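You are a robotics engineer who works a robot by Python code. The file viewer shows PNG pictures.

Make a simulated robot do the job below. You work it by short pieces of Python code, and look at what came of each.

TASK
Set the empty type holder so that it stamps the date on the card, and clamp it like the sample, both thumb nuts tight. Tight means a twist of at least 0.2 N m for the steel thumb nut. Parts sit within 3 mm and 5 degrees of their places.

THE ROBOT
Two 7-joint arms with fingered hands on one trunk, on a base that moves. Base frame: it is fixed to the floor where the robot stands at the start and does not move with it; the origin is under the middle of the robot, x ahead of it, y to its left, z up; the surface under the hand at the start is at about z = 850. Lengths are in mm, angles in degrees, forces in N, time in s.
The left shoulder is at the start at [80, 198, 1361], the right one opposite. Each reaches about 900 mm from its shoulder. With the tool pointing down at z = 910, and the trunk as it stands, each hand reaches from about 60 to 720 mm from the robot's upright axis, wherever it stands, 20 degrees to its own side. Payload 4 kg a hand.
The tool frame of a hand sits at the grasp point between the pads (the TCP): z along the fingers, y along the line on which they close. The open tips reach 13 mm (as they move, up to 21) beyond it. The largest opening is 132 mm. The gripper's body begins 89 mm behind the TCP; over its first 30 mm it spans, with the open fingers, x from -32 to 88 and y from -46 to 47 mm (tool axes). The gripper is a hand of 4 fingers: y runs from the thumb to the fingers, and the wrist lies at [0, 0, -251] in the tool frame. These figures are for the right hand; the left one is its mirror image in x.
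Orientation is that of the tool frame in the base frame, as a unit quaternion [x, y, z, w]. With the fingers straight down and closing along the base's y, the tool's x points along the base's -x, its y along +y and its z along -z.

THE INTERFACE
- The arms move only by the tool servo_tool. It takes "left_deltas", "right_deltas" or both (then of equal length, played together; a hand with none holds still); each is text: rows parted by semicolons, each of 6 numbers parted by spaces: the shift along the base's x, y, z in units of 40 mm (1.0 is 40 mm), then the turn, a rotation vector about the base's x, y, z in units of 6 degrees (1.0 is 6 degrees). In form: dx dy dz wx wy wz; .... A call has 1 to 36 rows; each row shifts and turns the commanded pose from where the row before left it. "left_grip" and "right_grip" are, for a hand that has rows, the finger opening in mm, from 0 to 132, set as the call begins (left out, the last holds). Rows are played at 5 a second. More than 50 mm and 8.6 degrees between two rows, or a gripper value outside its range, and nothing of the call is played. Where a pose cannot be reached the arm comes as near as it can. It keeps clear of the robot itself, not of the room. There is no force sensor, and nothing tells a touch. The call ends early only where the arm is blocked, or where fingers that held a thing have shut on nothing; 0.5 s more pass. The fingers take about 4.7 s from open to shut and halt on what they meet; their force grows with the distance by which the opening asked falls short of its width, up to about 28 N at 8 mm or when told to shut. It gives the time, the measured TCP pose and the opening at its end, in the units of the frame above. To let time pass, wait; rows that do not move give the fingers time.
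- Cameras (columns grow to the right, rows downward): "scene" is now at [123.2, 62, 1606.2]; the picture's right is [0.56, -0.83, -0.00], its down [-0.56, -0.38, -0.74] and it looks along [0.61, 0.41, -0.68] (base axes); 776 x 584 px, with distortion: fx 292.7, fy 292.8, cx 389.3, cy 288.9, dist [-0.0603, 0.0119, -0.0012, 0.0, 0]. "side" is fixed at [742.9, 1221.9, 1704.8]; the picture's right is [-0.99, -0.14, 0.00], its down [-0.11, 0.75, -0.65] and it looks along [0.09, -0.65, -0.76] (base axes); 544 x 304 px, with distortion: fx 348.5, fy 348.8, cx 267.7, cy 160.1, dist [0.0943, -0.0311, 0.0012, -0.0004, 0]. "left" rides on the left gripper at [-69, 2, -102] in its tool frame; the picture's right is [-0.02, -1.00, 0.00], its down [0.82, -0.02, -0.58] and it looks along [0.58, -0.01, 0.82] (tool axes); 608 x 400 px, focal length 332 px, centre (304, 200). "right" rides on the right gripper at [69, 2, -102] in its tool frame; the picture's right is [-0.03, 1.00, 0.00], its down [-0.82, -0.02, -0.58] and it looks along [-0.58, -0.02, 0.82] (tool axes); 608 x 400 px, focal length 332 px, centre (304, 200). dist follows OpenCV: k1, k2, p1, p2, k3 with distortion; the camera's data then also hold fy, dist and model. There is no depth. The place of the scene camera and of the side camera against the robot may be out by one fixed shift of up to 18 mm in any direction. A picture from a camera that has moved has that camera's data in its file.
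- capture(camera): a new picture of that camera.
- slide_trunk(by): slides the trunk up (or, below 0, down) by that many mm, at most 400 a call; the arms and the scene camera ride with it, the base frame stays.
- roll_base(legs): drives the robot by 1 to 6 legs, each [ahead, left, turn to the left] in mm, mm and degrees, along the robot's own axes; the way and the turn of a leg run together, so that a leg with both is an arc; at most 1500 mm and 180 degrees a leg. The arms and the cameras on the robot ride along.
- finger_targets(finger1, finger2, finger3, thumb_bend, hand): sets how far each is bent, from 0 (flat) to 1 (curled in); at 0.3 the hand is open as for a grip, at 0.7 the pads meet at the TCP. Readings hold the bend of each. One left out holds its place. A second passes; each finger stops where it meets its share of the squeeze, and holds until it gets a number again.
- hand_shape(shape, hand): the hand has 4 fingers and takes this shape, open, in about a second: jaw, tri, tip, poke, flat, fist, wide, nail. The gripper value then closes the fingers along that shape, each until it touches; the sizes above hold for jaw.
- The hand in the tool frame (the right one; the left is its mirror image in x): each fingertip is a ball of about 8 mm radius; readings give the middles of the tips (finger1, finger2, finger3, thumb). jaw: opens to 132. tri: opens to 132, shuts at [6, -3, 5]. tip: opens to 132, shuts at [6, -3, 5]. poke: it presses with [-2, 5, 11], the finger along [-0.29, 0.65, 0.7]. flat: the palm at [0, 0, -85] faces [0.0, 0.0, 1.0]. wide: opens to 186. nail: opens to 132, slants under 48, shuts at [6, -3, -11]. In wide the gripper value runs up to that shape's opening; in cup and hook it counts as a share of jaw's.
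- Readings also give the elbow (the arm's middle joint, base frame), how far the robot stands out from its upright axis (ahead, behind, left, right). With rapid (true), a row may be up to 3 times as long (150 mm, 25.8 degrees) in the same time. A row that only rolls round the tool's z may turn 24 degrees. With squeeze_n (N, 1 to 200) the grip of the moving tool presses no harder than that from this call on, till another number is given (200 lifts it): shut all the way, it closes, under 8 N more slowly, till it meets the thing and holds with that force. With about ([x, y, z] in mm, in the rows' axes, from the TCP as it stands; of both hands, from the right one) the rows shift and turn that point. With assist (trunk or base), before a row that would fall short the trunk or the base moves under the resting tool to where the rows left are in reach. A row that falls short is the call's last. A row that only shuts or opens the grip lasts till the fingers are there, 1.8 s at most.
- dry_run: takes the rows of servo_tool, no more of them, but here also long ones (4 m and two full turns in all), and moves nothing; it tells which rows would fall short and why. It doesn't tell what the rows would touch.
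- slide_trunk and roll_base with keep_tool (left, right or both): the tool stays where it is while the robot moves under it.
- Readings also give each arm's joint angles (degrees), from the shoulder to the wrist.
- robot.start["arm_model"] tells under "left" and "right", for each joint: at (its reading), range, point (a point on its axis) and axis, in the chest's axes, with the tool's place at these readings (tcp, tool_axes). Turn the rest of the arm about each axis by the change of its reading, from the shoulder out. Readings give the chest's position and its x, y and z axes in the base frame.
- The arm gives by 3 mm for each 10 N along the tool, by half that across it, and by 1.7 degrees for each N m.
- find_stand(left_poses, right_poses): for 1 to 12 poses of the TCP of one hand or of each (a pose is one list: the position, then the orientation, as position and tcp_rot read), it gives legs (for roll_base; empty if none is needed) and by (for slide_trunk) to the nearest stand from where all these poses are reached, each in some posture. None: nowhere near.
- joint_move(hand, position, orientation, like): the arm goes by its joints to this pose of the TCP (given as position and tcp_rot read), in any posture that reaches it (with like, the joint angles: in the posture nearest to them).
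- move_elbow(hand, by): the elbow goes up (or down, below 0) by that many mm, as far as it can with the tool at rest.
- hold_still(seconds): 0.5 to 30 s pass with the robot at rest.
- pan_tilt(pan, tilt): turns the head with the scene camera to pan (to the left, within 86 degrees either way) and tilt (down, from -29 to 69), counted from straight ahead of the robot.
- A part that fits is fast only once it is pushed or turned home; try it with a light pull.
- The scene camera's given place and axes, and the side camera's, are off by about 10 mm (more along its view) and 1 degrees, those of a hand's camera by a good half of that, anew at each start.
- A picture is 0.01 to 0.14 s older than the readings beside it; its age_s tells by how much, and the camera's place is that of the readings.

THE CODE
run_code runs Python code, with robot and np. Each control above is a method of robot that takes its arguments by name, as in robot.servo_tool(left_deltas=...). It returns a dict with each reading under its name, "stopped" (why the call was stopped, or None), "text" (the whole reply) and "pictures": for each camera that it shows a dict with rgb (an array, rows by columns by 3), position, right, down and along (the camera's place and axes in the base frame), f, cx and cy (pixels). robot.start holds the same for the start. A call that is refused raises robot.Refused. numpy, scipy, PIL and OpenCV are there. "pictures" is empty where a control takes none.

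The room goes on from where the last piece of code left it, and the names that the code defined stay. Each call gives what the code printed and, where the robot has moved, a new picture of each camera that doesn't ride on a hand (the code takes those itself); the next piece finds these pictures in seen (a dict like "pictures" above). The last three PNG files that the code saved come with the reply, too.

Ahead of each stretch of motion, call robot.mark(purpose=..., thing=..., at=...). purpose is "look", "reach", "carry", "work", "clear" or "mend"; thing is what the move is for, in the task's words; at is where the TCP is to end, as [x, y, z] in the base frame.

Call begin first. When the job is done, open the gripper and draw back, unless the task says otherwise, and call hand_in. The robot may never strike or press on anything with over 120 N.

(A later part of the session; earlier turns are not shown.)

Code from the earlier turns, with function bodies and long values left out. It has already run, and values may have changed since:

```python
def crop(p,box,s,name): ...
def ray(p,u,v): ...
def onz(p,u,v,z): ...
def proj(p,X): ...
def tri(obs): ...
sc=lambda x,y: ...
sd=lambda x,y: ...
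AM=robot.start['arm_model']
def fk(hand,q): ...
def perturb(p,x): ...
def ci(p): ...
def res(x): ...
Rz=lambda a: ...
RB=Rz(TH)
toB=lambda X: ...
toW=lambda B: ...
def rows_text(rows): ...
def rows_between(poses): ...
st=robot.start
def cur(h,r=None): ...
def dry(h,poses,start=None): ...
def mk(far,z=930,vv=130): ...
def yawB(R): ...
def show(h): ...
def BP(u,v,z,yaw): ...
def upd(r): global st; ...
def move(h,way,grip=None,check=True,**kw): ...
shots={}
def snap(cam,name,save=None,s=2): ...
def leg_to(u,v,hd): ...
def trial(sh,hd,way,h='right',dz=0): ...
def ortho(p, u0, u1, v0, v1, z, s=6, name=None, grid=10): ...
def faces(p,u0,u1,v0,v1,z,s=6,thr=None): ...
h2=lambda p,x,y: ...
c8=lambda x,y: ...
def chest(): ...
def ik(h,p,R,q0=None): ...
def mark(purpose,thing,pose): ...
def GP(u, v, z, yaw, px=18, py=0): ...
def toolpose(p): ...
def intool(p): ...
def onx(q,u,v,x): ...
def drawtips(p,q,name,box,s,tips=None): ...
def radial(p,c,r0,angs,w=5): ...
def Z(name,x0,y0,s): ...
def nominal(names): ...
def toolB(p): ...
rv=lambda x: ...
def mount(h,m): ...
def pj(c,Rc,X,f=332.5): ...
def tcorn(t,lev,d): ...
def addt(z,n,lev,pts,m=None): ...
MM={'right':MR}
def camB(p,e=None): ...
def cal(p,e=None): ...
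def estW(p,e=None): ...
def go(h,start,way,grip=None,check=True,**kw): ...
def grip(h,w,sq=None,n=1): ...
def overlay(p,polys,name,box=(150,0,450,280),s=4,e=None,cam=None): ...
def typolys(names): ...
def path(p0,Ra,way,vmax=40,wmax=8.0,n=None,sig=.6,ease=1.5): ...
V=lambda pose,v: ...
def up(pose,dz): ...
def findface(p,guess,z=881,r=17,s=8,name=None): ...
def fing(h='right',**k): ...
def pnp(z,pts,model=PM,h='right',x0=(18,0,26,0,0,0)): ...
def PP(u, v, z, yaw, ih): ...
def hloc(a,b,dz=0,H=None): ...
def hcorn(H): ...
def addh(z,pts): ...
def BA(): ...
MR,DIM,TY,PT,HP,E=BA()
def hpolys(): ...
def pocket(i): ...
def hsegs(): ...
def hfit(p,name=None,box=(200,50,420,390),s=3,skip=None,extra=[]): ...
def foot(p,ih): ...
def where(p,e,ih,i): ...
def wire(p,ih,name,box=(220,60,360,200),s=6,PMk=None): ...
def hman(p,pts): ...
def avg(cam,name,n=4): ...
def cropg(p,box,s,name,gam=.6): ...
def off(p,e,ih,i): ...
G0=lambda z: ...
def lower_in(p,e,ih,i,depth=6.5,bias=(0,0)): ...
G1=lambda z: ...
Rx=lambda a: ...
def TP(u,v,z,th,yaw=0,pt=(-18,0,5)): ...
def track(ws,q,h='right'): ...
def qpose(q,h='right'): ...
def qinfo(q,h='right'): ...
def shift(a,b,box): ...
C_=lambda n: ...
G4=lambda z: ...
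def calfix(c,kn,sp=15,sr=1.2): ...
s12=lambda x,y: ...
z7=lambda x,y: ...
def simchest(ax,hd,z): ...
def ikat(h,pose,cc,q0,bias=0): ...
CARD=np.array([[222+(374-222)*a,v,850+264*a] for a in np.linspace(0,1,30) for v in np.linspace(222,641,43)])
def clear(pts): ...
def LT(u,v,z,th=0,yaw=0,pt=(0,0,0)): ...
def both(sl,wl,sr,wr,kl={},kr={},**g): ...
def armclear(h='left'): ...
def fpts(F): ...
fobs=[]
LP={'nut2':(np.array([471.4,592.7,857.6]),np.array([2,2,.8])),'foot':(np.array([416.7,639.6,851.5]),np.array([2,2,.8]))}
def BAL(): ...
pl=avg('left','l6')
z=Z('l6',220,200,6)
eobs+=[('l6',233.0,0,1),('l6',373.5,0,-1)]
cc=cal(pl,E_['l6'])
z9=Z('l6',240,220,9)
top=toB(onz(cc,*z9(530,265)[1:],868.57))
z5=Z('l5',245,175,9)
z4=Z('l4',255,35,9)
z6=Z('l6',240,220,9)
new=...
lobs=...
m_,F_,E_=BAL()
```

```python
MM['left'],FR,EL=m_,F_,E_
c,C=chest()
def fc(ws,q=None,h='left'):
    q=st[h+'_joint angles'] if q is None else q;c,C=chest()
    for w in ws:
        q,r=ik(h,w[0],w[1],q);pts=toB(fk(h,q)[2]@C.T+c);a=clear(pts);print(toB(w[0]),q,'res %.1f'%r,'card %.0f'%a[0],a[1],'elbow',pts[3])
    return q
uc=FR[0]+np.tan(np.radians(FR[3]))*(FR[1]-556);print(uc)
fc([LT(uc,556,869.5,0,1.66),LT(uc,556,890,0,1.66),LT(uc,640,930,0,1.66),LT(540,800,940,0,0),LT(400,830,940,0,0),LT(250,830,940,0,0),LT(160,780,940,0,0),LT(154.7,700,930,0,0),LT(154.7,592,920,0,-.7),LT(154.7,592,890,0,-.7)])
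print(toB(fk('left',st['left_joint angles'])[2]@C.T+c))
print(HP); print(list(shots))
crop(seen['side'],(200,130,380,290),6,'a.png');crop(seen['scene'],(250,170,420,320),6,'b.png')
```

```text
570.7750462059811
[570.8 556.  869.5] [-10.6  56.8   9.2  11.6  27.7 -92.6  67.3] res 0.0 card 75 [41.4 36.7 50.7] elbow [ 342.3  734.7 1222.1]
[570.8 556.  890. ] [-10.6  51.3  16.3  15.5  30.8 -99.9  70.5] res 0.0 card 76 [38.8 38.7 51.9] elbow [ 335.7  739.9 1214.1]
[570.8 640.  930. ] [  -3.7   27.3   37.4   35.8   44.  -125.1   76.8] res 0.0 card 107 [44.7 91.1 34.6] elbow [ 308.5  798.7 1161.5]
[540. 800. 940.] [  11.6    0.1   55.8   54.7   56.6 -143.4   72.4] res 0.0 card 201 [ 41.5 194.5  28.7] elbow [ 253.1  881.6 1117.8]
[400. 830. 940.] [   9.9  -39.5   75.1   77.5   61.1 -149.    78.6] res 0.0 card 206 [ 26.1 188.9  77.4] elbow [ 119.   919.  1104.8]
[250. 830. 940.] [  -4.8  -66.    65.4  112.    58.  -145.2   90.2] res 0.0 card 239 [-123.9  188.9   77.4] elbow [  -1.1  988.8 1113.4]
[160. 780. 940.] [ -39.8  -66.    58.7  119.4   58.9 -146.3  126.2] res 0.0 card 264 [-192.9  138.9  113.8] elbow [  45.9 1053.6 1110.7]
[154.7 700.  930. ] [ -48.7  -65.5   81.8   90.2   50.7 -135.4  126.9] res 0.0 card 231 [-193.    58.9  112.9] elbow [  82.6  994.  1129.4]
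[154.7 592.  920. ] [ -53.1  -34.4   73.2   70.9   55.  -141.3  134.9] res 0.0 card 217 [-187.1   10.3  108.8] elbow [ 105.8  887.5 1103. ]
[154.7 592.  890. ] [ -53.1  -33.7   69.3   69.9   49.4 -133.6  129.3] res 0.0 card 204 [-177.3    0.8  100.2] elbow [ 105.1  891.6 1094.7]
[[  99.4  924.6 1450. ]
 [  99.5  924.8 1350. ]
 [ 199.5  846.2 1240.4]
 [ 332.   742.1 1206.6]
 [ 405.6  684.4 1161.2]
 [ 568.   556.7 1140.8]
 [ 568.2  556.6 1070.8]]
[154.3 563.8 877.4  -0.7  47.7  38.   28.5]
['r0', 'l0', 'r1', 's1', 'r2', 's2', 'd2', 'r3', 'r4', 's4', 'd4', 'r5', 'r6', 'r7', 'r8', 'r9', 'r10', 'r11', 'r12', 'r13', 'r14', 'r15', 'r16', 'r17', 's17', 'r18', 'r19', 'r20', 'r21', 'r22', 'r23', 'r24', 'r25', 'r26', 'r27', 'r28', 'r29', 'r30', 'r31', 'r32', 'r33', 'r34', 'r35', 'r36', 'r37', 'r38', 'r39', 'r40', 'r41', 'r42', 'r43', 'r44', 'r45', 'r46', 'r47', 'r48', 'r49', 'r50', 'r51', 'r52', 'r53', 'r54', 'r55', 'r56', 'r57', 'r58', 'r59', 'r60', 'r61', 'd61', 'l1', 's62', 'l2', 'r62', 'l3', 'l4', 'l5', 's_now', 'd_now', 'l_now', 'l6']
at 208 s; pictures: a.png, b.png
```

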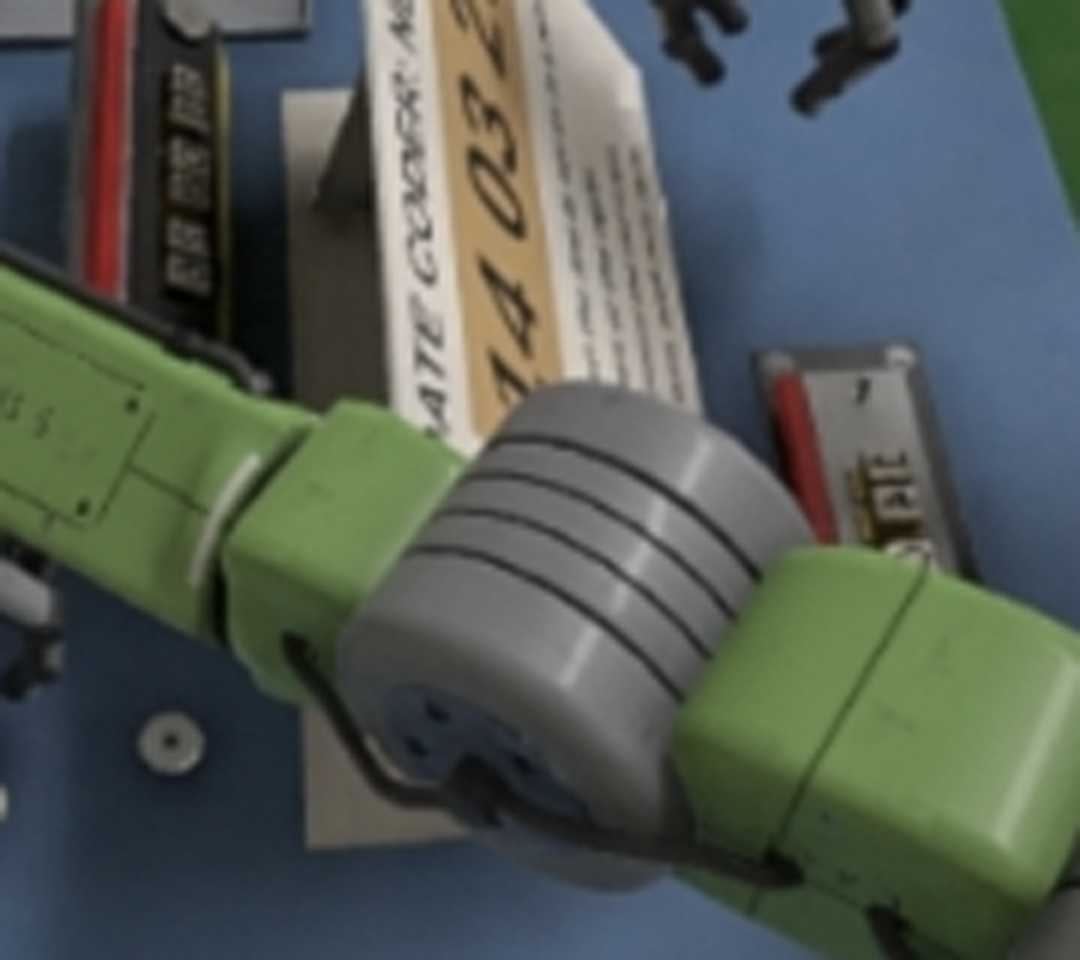

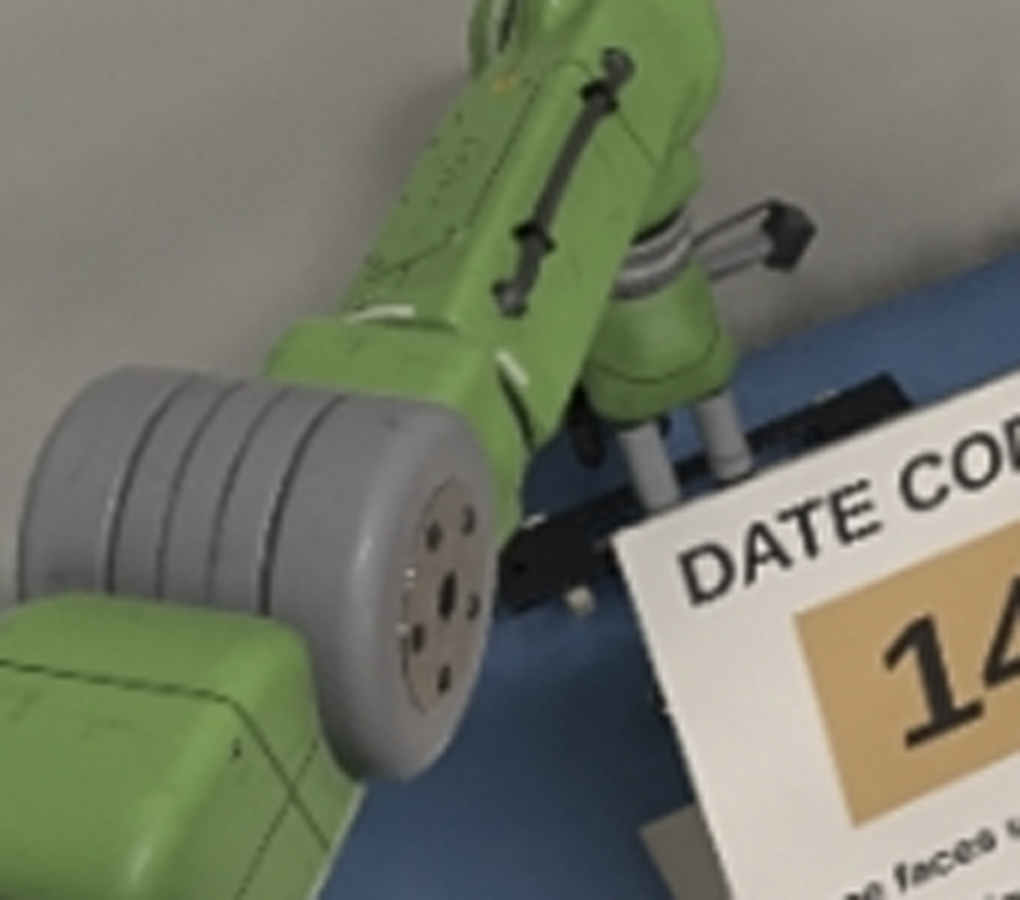

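```python
s0=estW(pl,EL['l6']);print(toB(s0[0]))
G=LT(uc,556,869.2,0,1.66)
go('left',s0,[V(G,4)])
armclear()
pl=avg('left','l7')
def fpoly(F=None):
    F=fpts(FR if F is None else F)
    return [(np.array([F[k] for k in('sb','eb','ef','sf')]),(0,255,0)),(np.array([F['wb'],F['wf']]),(255,0,0)),(F['h']+4*np.array([[np.cos(t),np.sin(t),0] for t in np.linspace(0,6.28,20)]),(255,0,0))]
print(toolB(pl)[0])
crop(pl,(0,0,608,400),2,'a.png');cropg(pl,(235,245,365,355),8,'b.png',.5)
```

```text
[570.3 556.  887.7]
rows 7 left B [571.4 555.5 867.9] yaw -88.0 z-axis [-0.004, 0.002, -1.0] w 60.2 q [-10.8, 53.8, 9.7, 16.7, 29.2, -96.2, 69.4] t 210.1 stop None
forearm axis to card 67 [37.4 38.  40.8] chest z 1350
[570.1 555.7 867.1]
at 210 s; pictures: scene, side, a.png, b.png
```

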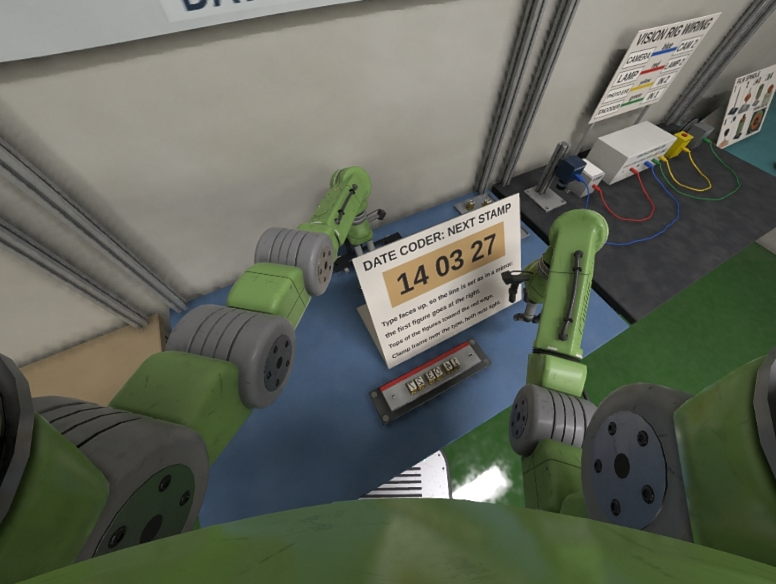

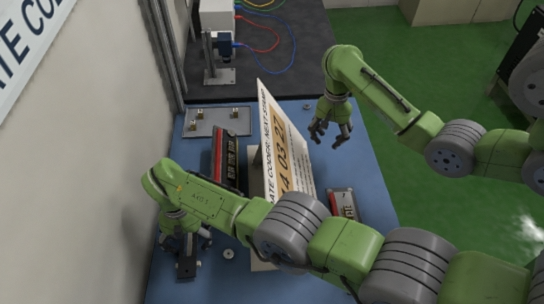

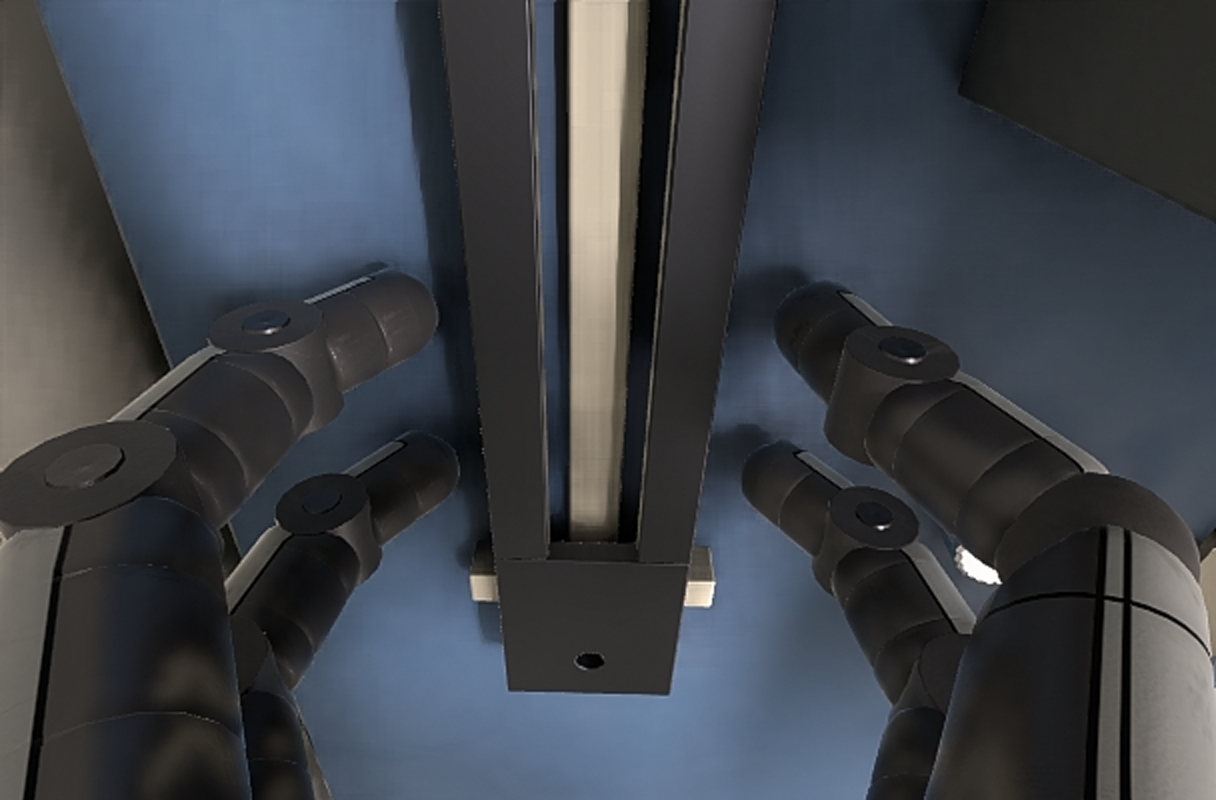

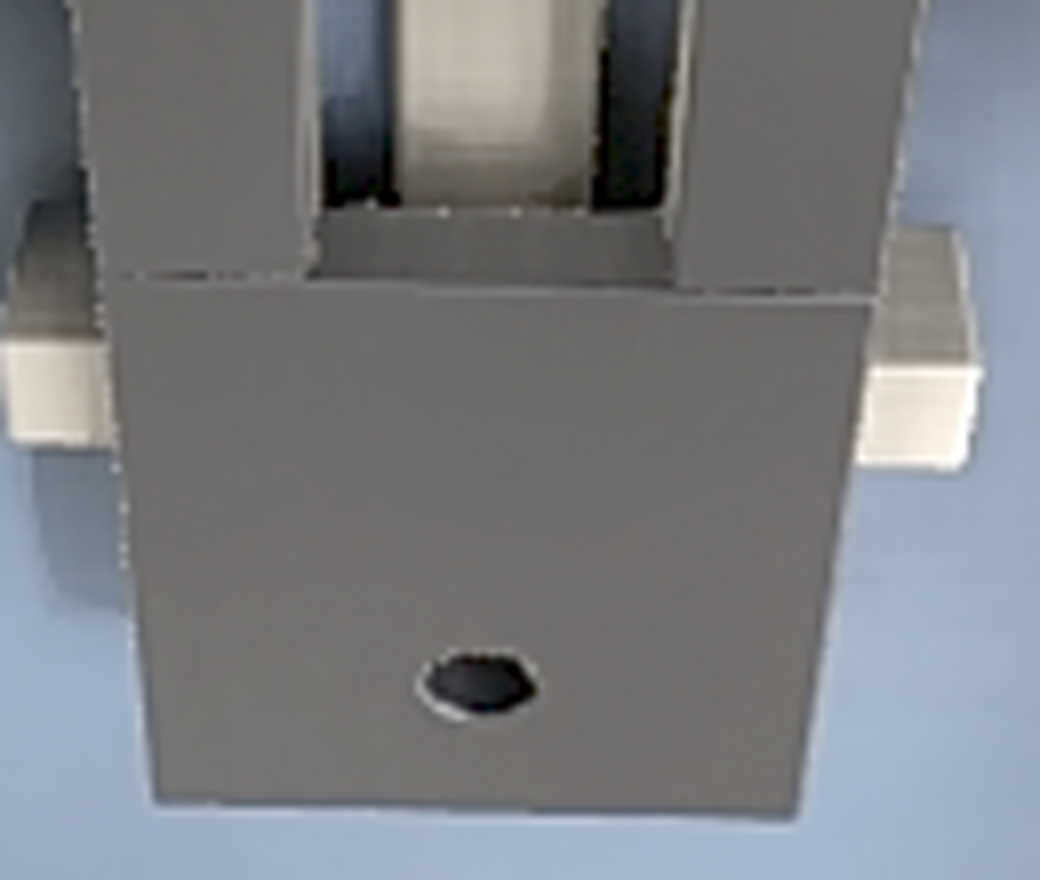

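```python
z=Z('l7',235,245,8)
for k,xy in dict(h=(478,684),eb=(153,801),ef=(800,820),sb=(101,274),sf=(879,302),wb=(313,280),wf=(672,292)).items(): fobs.append((k,*z(*xy)))
for k,xy in dict(ubb=(33,202),ubf=(957,229),utb=(-1,337),utf=(981,366),utb2=(13,444),utf2=(966,468)).items(): lobs.append((k,*z(*xy)))
def edge_x(p,y,x0,x1,sg):
    r=p['rgb'][max(y-1,0):y+2].astype(float).mean(0);g=(r[:,2]-r[:,0])[x0:x1];d=sg*np.gradient(g);i=d.argmax();w=d[i-1:i+2].clip(0);return x0+i+(w@[-1,0,1])/w.sum()
for y in(4,60,120):
    a,b=edge_x(pl,y,210,245,-1),edge_x(pl,y,360,400,1);print(y,a,b);eobs+=[('l7',a,y,1),('l7',b,y,-1)]
m_,F_,E_=BAL()
MM['left'],FR,EL=m_,F_,E_
s0=estW(pl,EL['l7']);print(toB(s0[0]),yawB(s0[1]),RB.T@s0[1][:,2])
```

```text
4 218.94642857142858 387.9117647058824
60 224.8095238095238 379.1025641025641
120 213.06930693069307 369.8534482758621
rms [0.51, 1.79, 0.32] mount [-6.8, -3.04, 2.78, -0.75, 0.19, -0.01] [0.4 0.6 0.4 0.2 0.2 0.2] frame [568.63, 634.32, 866.86, 1.64, 43.73, 20.07, 38.26, 14.68] [0.5 0.7 0.4 0.2 0.2 0.2 0.3 0.2] {'nut2': array([470.1, 594.4, 857.7]), 'foot': array([415.9, 641.2, 851.7]), 'ubb': array([598.7, 610.1, 849.6]), 'ubf': array([539.6, 608.7, 849.5]), 'utb': array([599.2, 610.1, 860.6]), 'utf': array([539.5, 608.3, 860.7]), 'utb2': array([598.9, 620.2, 860.8]), 'utf2': array([539. , 618.1, 860.7])}
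l4 [0.9, 0.46, -0.28, 0.01, -0.03, 0.04]
l5 [-0.1, -0.33, -0.89, -0.03, -0.02, 0.05]
l6 [-0.31, -0.95, 0.28, -0.01, 0.03, -0.04]
l7 [-0.11, 0.29, 0.26, 0.05, -0.02, -0.03]
[570.  556.  867.4] -87.98422257489176 [-0.  0. -1.]
at 210 s; pictures: none, as the robot has not moved
```

```python
eobs=[e for e in eobs if not(e[0]=='l7' and e[2]==120 and e[3]==1)]
m_,F_,E_=BAL();MM['left'],FR,EL=m_,F_,E_
s0=estW(pl,EL['l7']);print(toB(s0[0]))
go('left',s0,[V(LT(570.8,556,869.1,0,1.66),4)],grip=52,n=1)
grip('left',0,20)
pl=avg('left','l8');show('left');print(toolB(pl)[0])
crop(pl,(0,0,608,400),2,'a.png');cropg(pl,(235,245,365,355),8,'b.png',.5)
```

```text
rms [0.5, 0.45, 0.32] mount [-6.7, -3.04, 2.65, -0.75, 0.13, -0.01] [0.4 0.6 0.4 0.2 0.2 0.2] frame [568.64, 634.3, 866.81, 1.62, 43.73, 20.08, 38.24, 14.66] [0.5 0.7 0.4 0.2 0.2 0.2 0.3 0.2] {'nut2': array([470.1, 594.4, 857.7]), 'foot': array([415.9, 641.2, 851.7]), 'ubb': array([598.8, 610.1, 849.6]), 'ubf': array([539.6, 608.6, 849.5]), 'utb': array([599.2, 610. , 860.6]), 'utf': array([539.5, 608.2, 860.6]), 'utb2': array([598.9, 620.2, 860.7]), 'utf2': array([539. , 618.1, 860.6])}
l4 [0.89, 0.57, -0.31, 0.01, -0.03, 0.04]
l5 [-0.11, -0.29, -0.85, -0.03, -0.02, 0.04]
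l6 [-0.33, -0.97, 0.31, -0.0, 0.02, -0.04]
l7 [-0.08, 0.17, 0.35, 0.04, -0.02, -0.01]
[570.  555.8 867.5]
rows 1 left B [573.1 555.6 870.5] yaw -88.6 z-axis [0.003, -0.003, -1.0] w 47.5 q [-10.7, 52.6, 11.2, 17.2, 29.3, -96.7, 69.1] t 210.7 stop None
w 40.5 [[-18.5, 26.2, 3.7], [18.0, 26.9, 5.0], [17.7, -27.5, 5.1], [-17.7, -26.5, 5.1]] t 211.8 None
left B [572.4 556.5 869.8] yaw -88.6 z-axis [0.003, -0.0, -1.0] w 40.5 q [-10.7, 52.5, 11.2, 17.2, 29.2, -96.7, 69.1] t 211.8 stop None
[571.2 556.2 869.6]
at 212 s; pictures: scene, side, a.png, b.png
```

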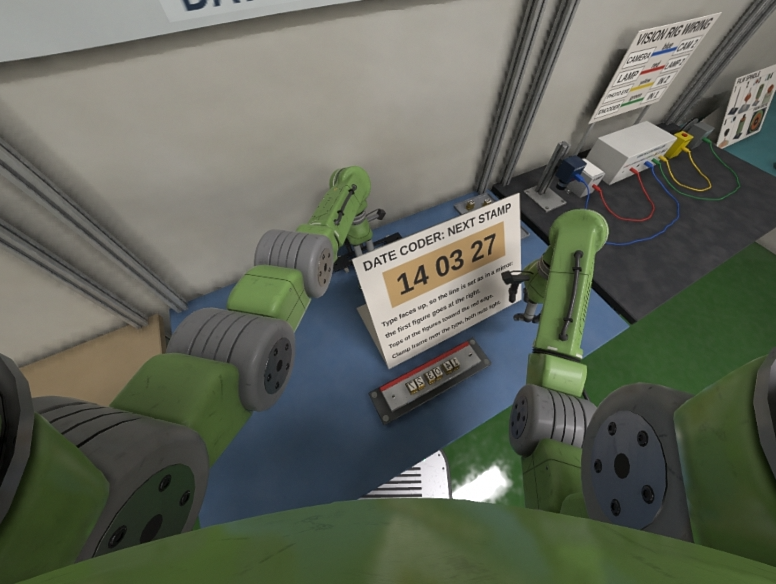

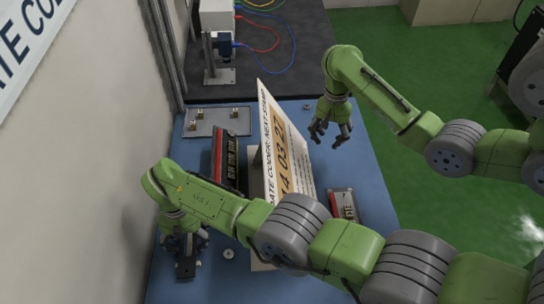

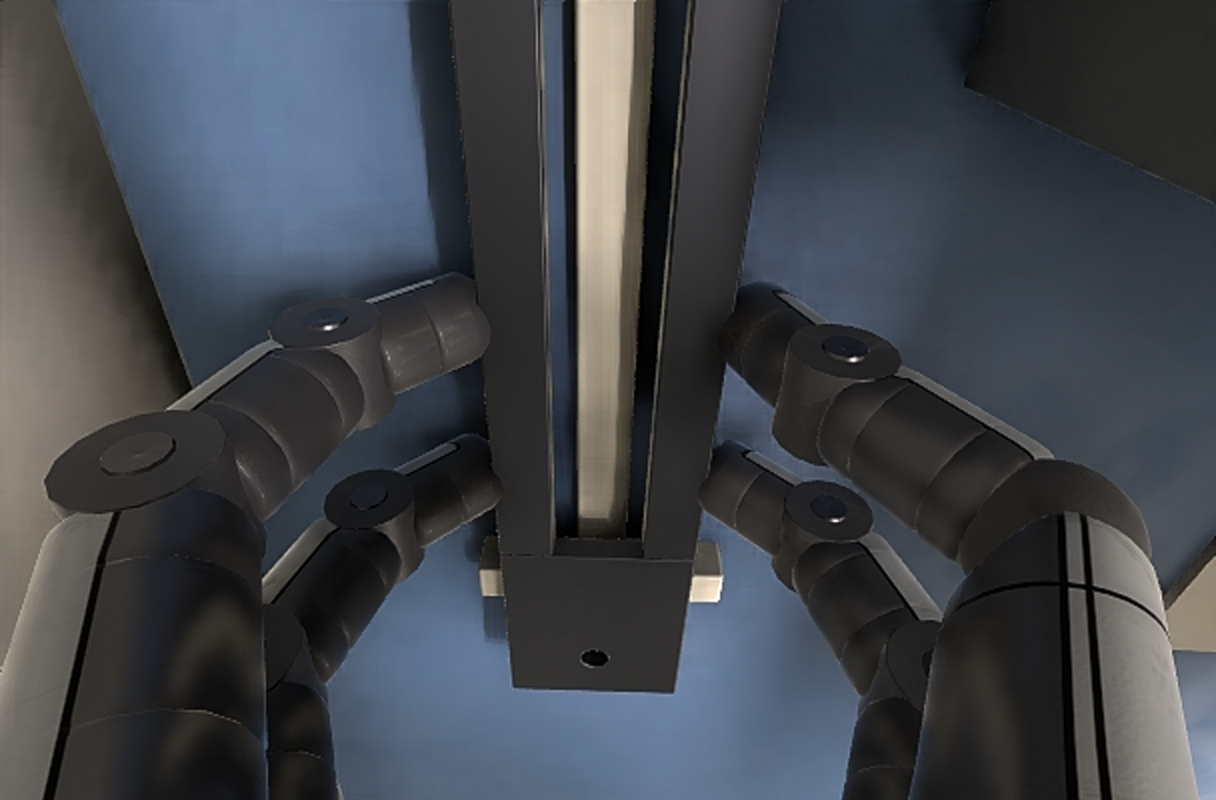

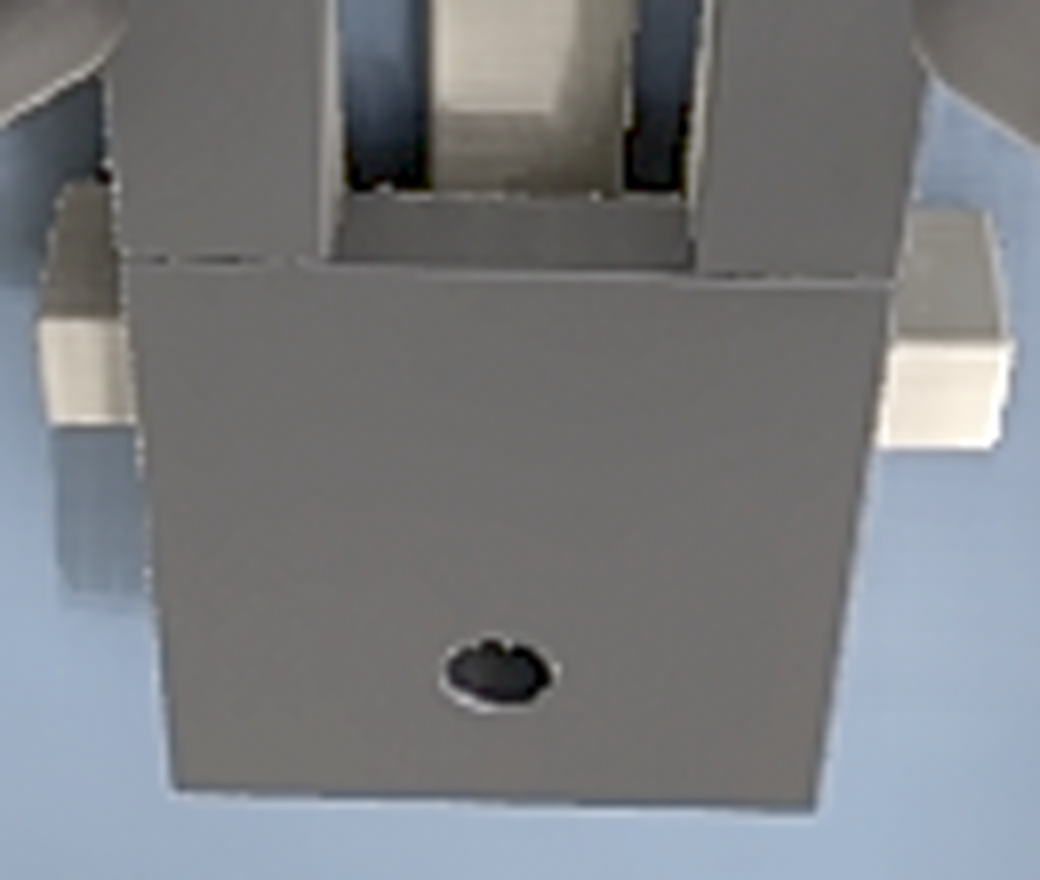

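```python
mark('carry','clamp frame',LT(154.7,590,892,0,-.71))
s0=estW(pl)
go('left',s0,[V(LT(571.2,556.2,880,0,1.5),4),V(LT(570,575,905,0,1.5),10)])
armclear()
pl=avg('left','l9')
print(shift(shots['l8'],pl,(262,284,335,340)))
crop(pl,(0,0,608,400),2,'a.png');cropg(pl,(235,245,365,355),8,'b.png',.5)
```

```text
rows 8 left B [568.9 574.8 904.6] yaw -88.5 z-axis [0.005, 0.004, -1.0] w 40.5 q [-9.4, 40.7, 25.0, 24.9, 35.3, -109.8, 73.8] t 213.7 stop None
forearm axis to card 76 [39.1 48.7 42.7] chest z 1355
[0.02, 0.75, 0.98]
at 214 s; pictures: scene, side, a.png, b.png
```

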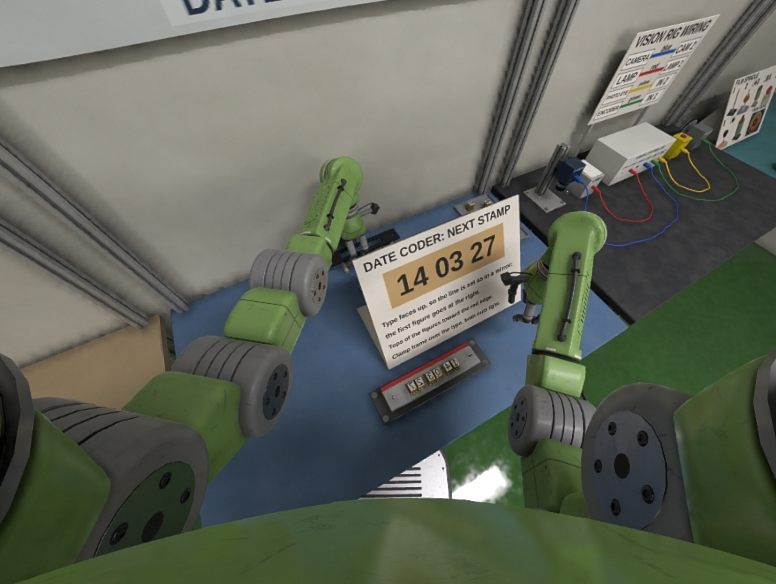

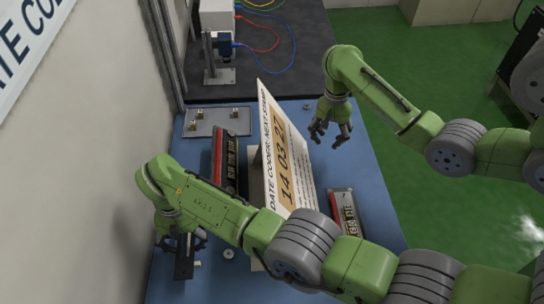

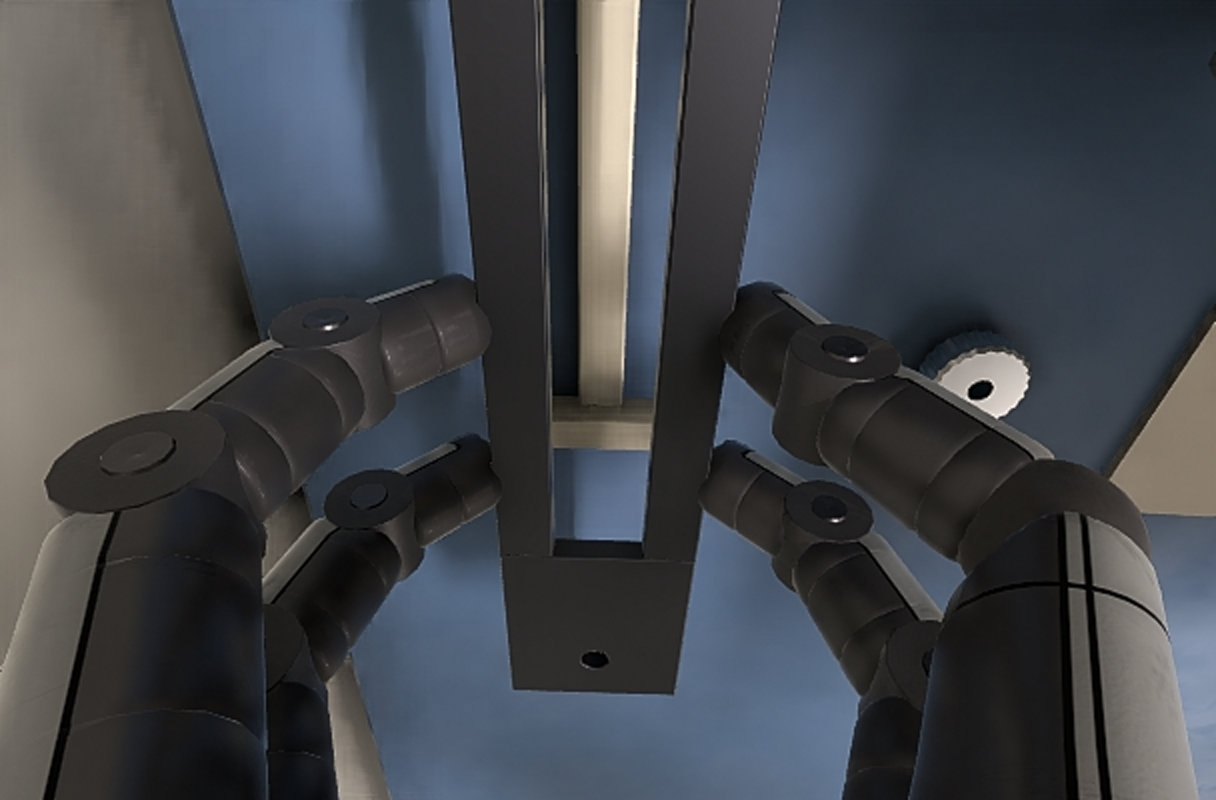

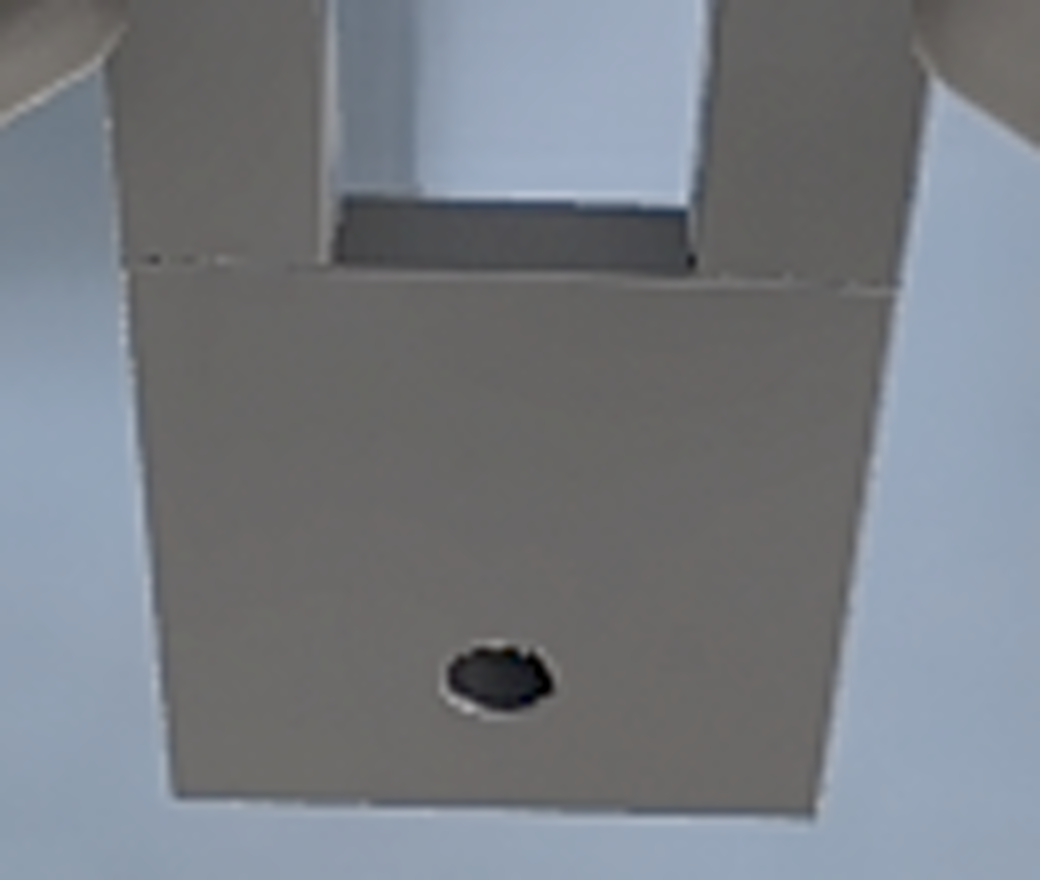

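```python
s0=estW(pl)
way=[V(LT(550,670,930,0,-5),26),LT(480,745,940,0,-28),LT(400,768,942,0,-48),LT(330,755,942,0,-50),LT(260,728,942,0,-40),LT(195,675,940,0,-20),V(LT(158,610,934,0,-3),24),V(LT(154.7,589.8,924,0,-.71),10)]
ps=path(*s0,way,vmax=32,wmax=7);print(len(ps)-1)
FP=np.array([[x,y,5] for x in np.linspace(-145,93,13) for y in(-22,22)]+[[-95,0,-105],[-75,20,-105],[-75,-20,-105],[18,60,-60],[-18,60,-60],[18,-60,-60],[-18,-60,-60]],float)
def boxd(X,lo,hi): return np.linalg.norm(np.maximum(0,np.maximum(np.array(lo)-X,X-np.array(hi))),axis=1).min()
for p,R in ps:
    X=toB(p+FP@R.T);print(toB(p),'%.0f'%(yawB(R)+90),'card %.0f'%np.linalg.norm(X[:,None]-CARD,axis=2).min(),'sample %.0f'%boxd(X,[446,211,850],[515,511,936]),'gusset %.0f'%boxd(X,[240,565,850],[410,585,1050]),'holder %.0f'%boxd(X,[130,442,850],[187,688,898]))
print(len(CARD),robot.dry_run(left_deltas=rows_text(rows_between(ps)))['text'])
fc(way)
print(AM['left']['range'])
```

```text
25
[568.5 575.6 904.1] 1 card 191 sample 33 gusset 98 holder 328
[567.  583.6 906.3] 1 card 189 sample 31 gusset 97 holder 327
[562.7 605.5 912.3] -1 card 182 sample 24 gusset 92 holder 324
[558.  629.4 918.9] -2 card 174 sample 15 gusset 92 holder 321
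[552.6 653.3 925.3] -4 card 166 sample 6 gusset 98 holder 317
[541.8 676.5 930.4] -7 card 156 sample 24 gusset 95 holder 307
[523.  698.9 933.8] -14 card 134 sample 42 gusset 57 holder 282
[502.3 720.9 936.8] -21 card 109 sample 66 gusset 22 holder 246
[480.4 740.2 939.3] -27 card 90 sample 91 gusset 28 holder 210
[455.  751.9 940.6] -34 card 66 sample 121 gusset 35 holder 172
[427.9 759.8 941.3] -41 card 45 sample 158 gusset 51 holder 135
[400.  764.6 941.8] -48 card 32 sample 197 gusset 66 holder 99
[370.3 762.3 942. ] -49 card 10 sample 211 gusset 65 holder 71
[340.  756.2 942. ] -50 card 21 sample 215 gusset 61 holder 48
[310.4 747.2 942. ] -47 card 28 sample 220 gusset 52 holder 39
[281.6 736.  942. ] -43 card 33 sample 226 gusset 51 holder 39
[255.1 722.3 941.7] -38 card 34 sample 232 gusset 52 holder 39
[232.1 705.2 941.1] -31 card 35 sample 236 gusset 48 holder 38
[210.5 687.2 940.4] -25 card 45 sample 241 gusset 48 holder 37
[192.6 668.3 939.3] -18 card 52 sample 244 gusset 47 holder 36
[179.9 648.4 937.5] -13 card 57 sample 245 gusset 33 holder 35
[168.6 628.4 935.6] -8 card 66 sample 246 gusset 23 holder 33
[159.9 611.5 933.1] -3 card 72 sample 247 gusset 22 holder 30
[156.6 600.7 929.3] -2 card 74 sample 246 gusset 24 holder 26
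[155.2 592.7 925.4] -1 card 73 sample 245 gusset 25 holder 22
[154.7 589.8 924. ] -1 card 73 sample 244 gusset 26 holder 21
1290 every row is in reach
left fingertips at the last pose, as now bent (base frame): [[622.0, 756.0, 920.0], [615.0, 791.0, 920.0], [562.0, 780.0, 920.0], [570.0, 745.0, 920.0]]
[550. 670. 930.] [  -2.    16.6   44.1   43.1   47.5 -130.6   71.9] res 0.0 card 117 [ 50.1 100.3  31.9] elbow [ 284.6  820.1 1143.7]
[480. 745. 940.] [   2.2  -10.2   61.3   60.6   58.4 -145.6   55.6] res 0.0 card 149 [ 43.4 133.6  49.9] elbow [ 211.6  871.9 1112.4]
[400. 768. 942.] [  -0.1  -32.9   72.3   73.5   60.8 -148.6   40.3] res 0.0 card 152 [ 26.  126.9  79.4] elbow [ 138.5  904.5 1107.5]
[330. 755. 942.] [  -8.9  -49.    78.8   81.3   57.4 -144.4   43.7] res 0.0 card 146 [-44.  113.9  79.4] elbow [  90.4  931.7 1117.3]
[260. 728. 942.] [ -23.4  -60.3   83.1   85.6   53.3 -139.    64.1] res 0.0 card 164 [-114.    86.9   79.4] elbow [  70.1  961.3 1131.3]
[195. 675. 940.] [ -41.7  -56.5   82.7   82.5   53.6 -139.5  102.7] res 0.0 card 197 [-168.5   33.9   95.6] elbow [  88.1  955.9 1128. ]
[158. 610. 934.] [ -52.   -39.7   76.1   74.1   56.4 -143.1  132.9] res 0.0 card 222 [-191.7    8.2  111.1] elbow [ 103.9  903.5 1112.4]
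[154.7 589.8 924. ] [ -53.2  -33.5   71.9   71.4   55.3 -141.7  135.2] res 0.0 card 218 [-187.     8.1  112.6] elbow [ 106.4  885.2 1106.1]
[[-107.0, 107.0], [-66.0, 124.0], [-26.0, 95.0], [2.0, 147.0], [-164.0, 164.0], [-164.0, 164.0], [-172.0, 172.0]]
at 214 s; pictures: scene, side
```

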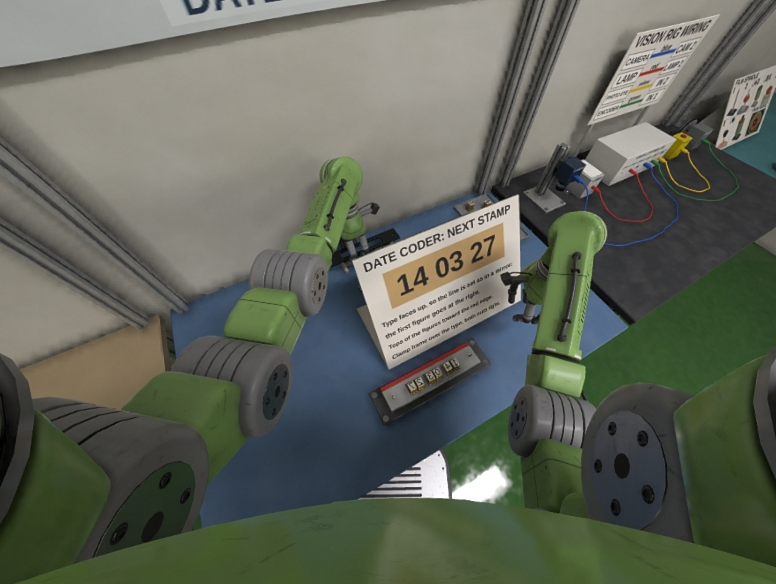

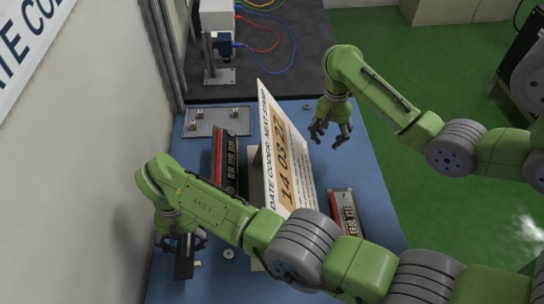

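```python
way=[V(LT(570,680,938,0,0),26),LT(515,772,946,0,-20),LT(415,803,946,0,-48),LT(330,785,944,0,-52),LT(250,742,942,0,-40),LT(187,680,940,0,-20),V(LT(157,612,934,0,-3),24),V(LT(154.7,589.8,924,0,-.71),10)]
ps=path(*s0,way,vmax=32,wmax=7);print(len(ps)-1)
D=[]
for p,R in ps:
    X=toB(p+FP@R.T);D.append([np.linalg.norm(X[:,None]-CARD,axis=2).min(),boxd(X,[446,211,850],[515,511,936]),boxd(X,[300,565,850],[410,585,1050]),boxd(X,[130,442,850],[187,688,898]),680-X[:,0].max()])
D=np.array(D);print(D.min(0))
assert D.min(0)[0]>35 and D.min(0)[1]>25
go('left',s0,way,vmax=32,wmax=7)
pl=avg('left','l10')
print(shift(shots['l9'],pl,(262,284,335,340)),toolB(pl)[0])
crop(pl,(0,0,608,400),2,'a.png');overlay(pl,hpolys(),'b.png',(180,0,430,380),3)
crop(snap('scene','s63'),(340,290,520,450),6,'c.png')
```

```text
28
[44.1 33.2 63.3 21.  50.5]
rows 28 left B [155.9 590.3 925.7] yaw -90.5 z-axis [-0.007, 0.005, -1.0] w 40.5 q [-53.1, -39.4, 83.8, 60.0, 48.7, -132.2, 128.6] t 219.6 stop None
[-0.12, -0.13, 0.85] [154.9 590.4 924.8]
at 220 s; pictures: scene, side, a.png, b.png, c.png
```

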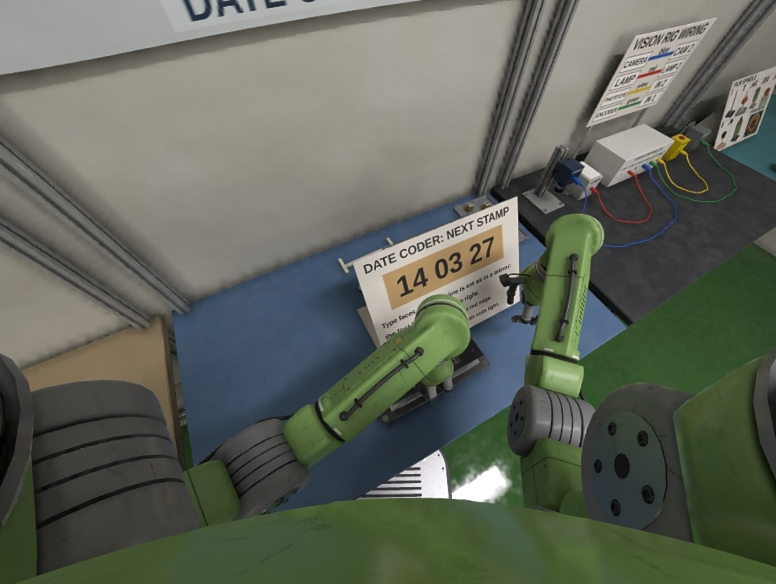

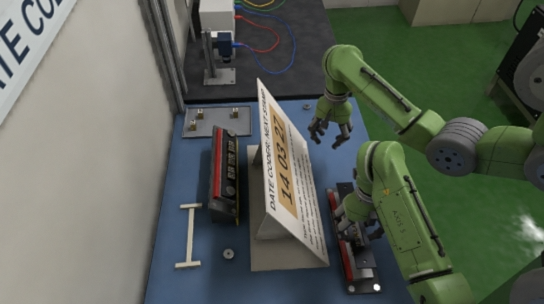

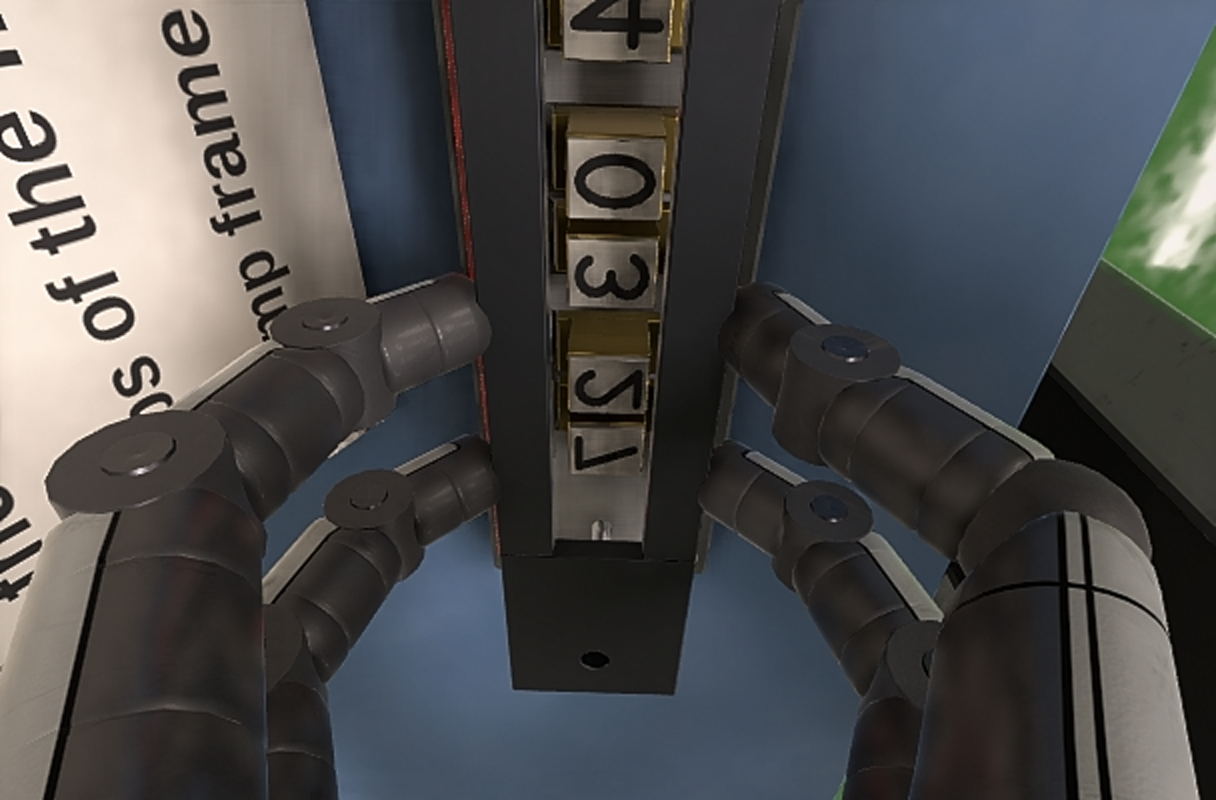

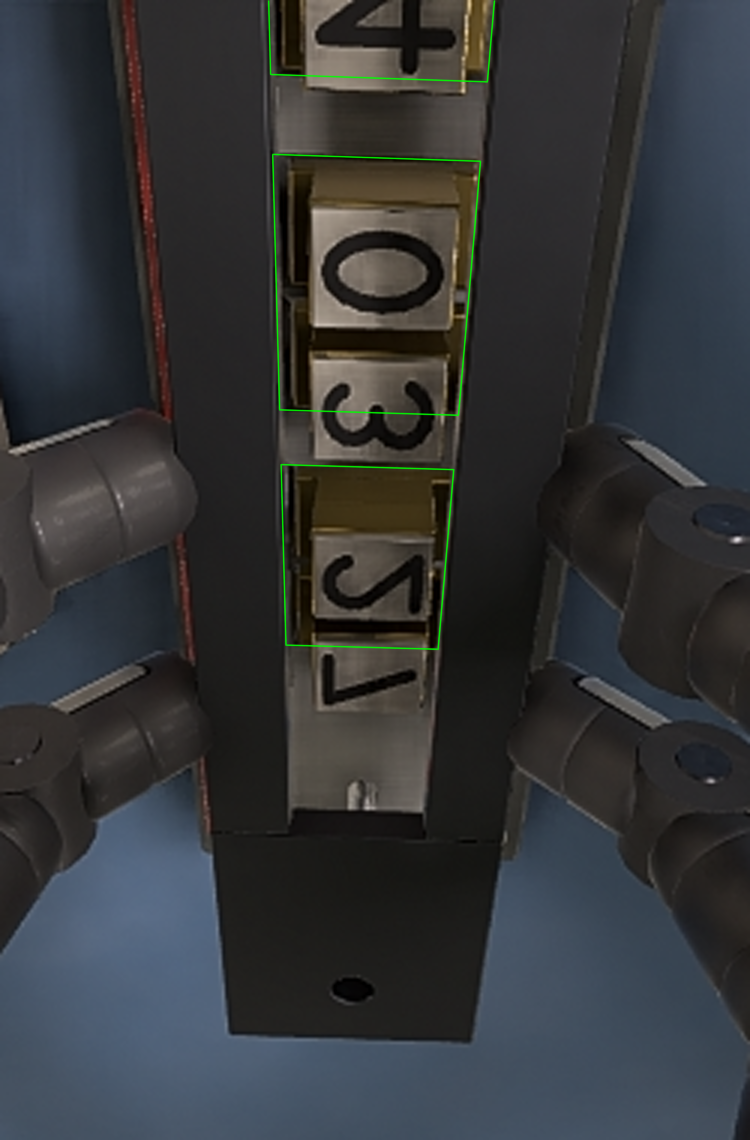

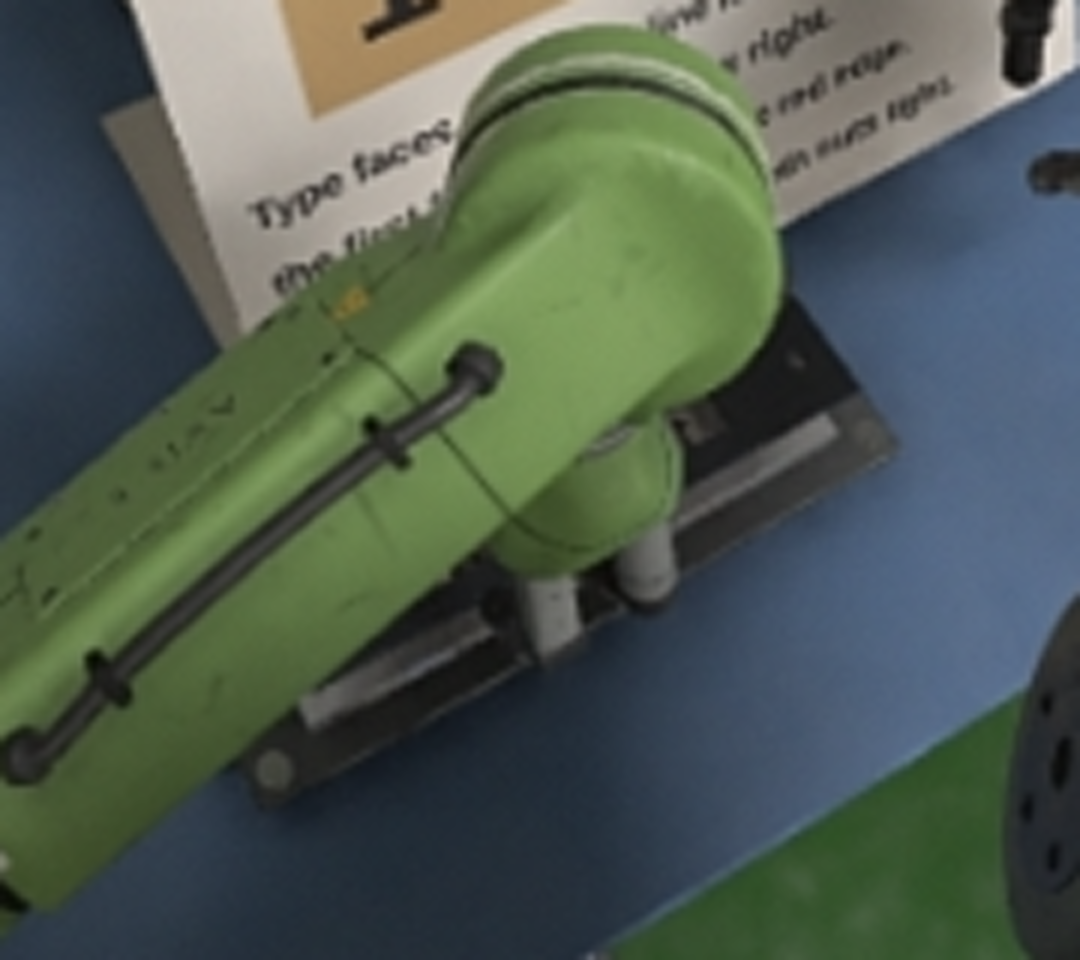

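```python
cropg(pl,(255,0,365,120),9,'a.png',.6);cropg(pl,(255,105,365,225),9,'b.png',.6);cropg(pl,(240,205,360,355),8,'c.png',.5)
```

```text
at 220 s; pictures: a.png, b.png, c.png
```

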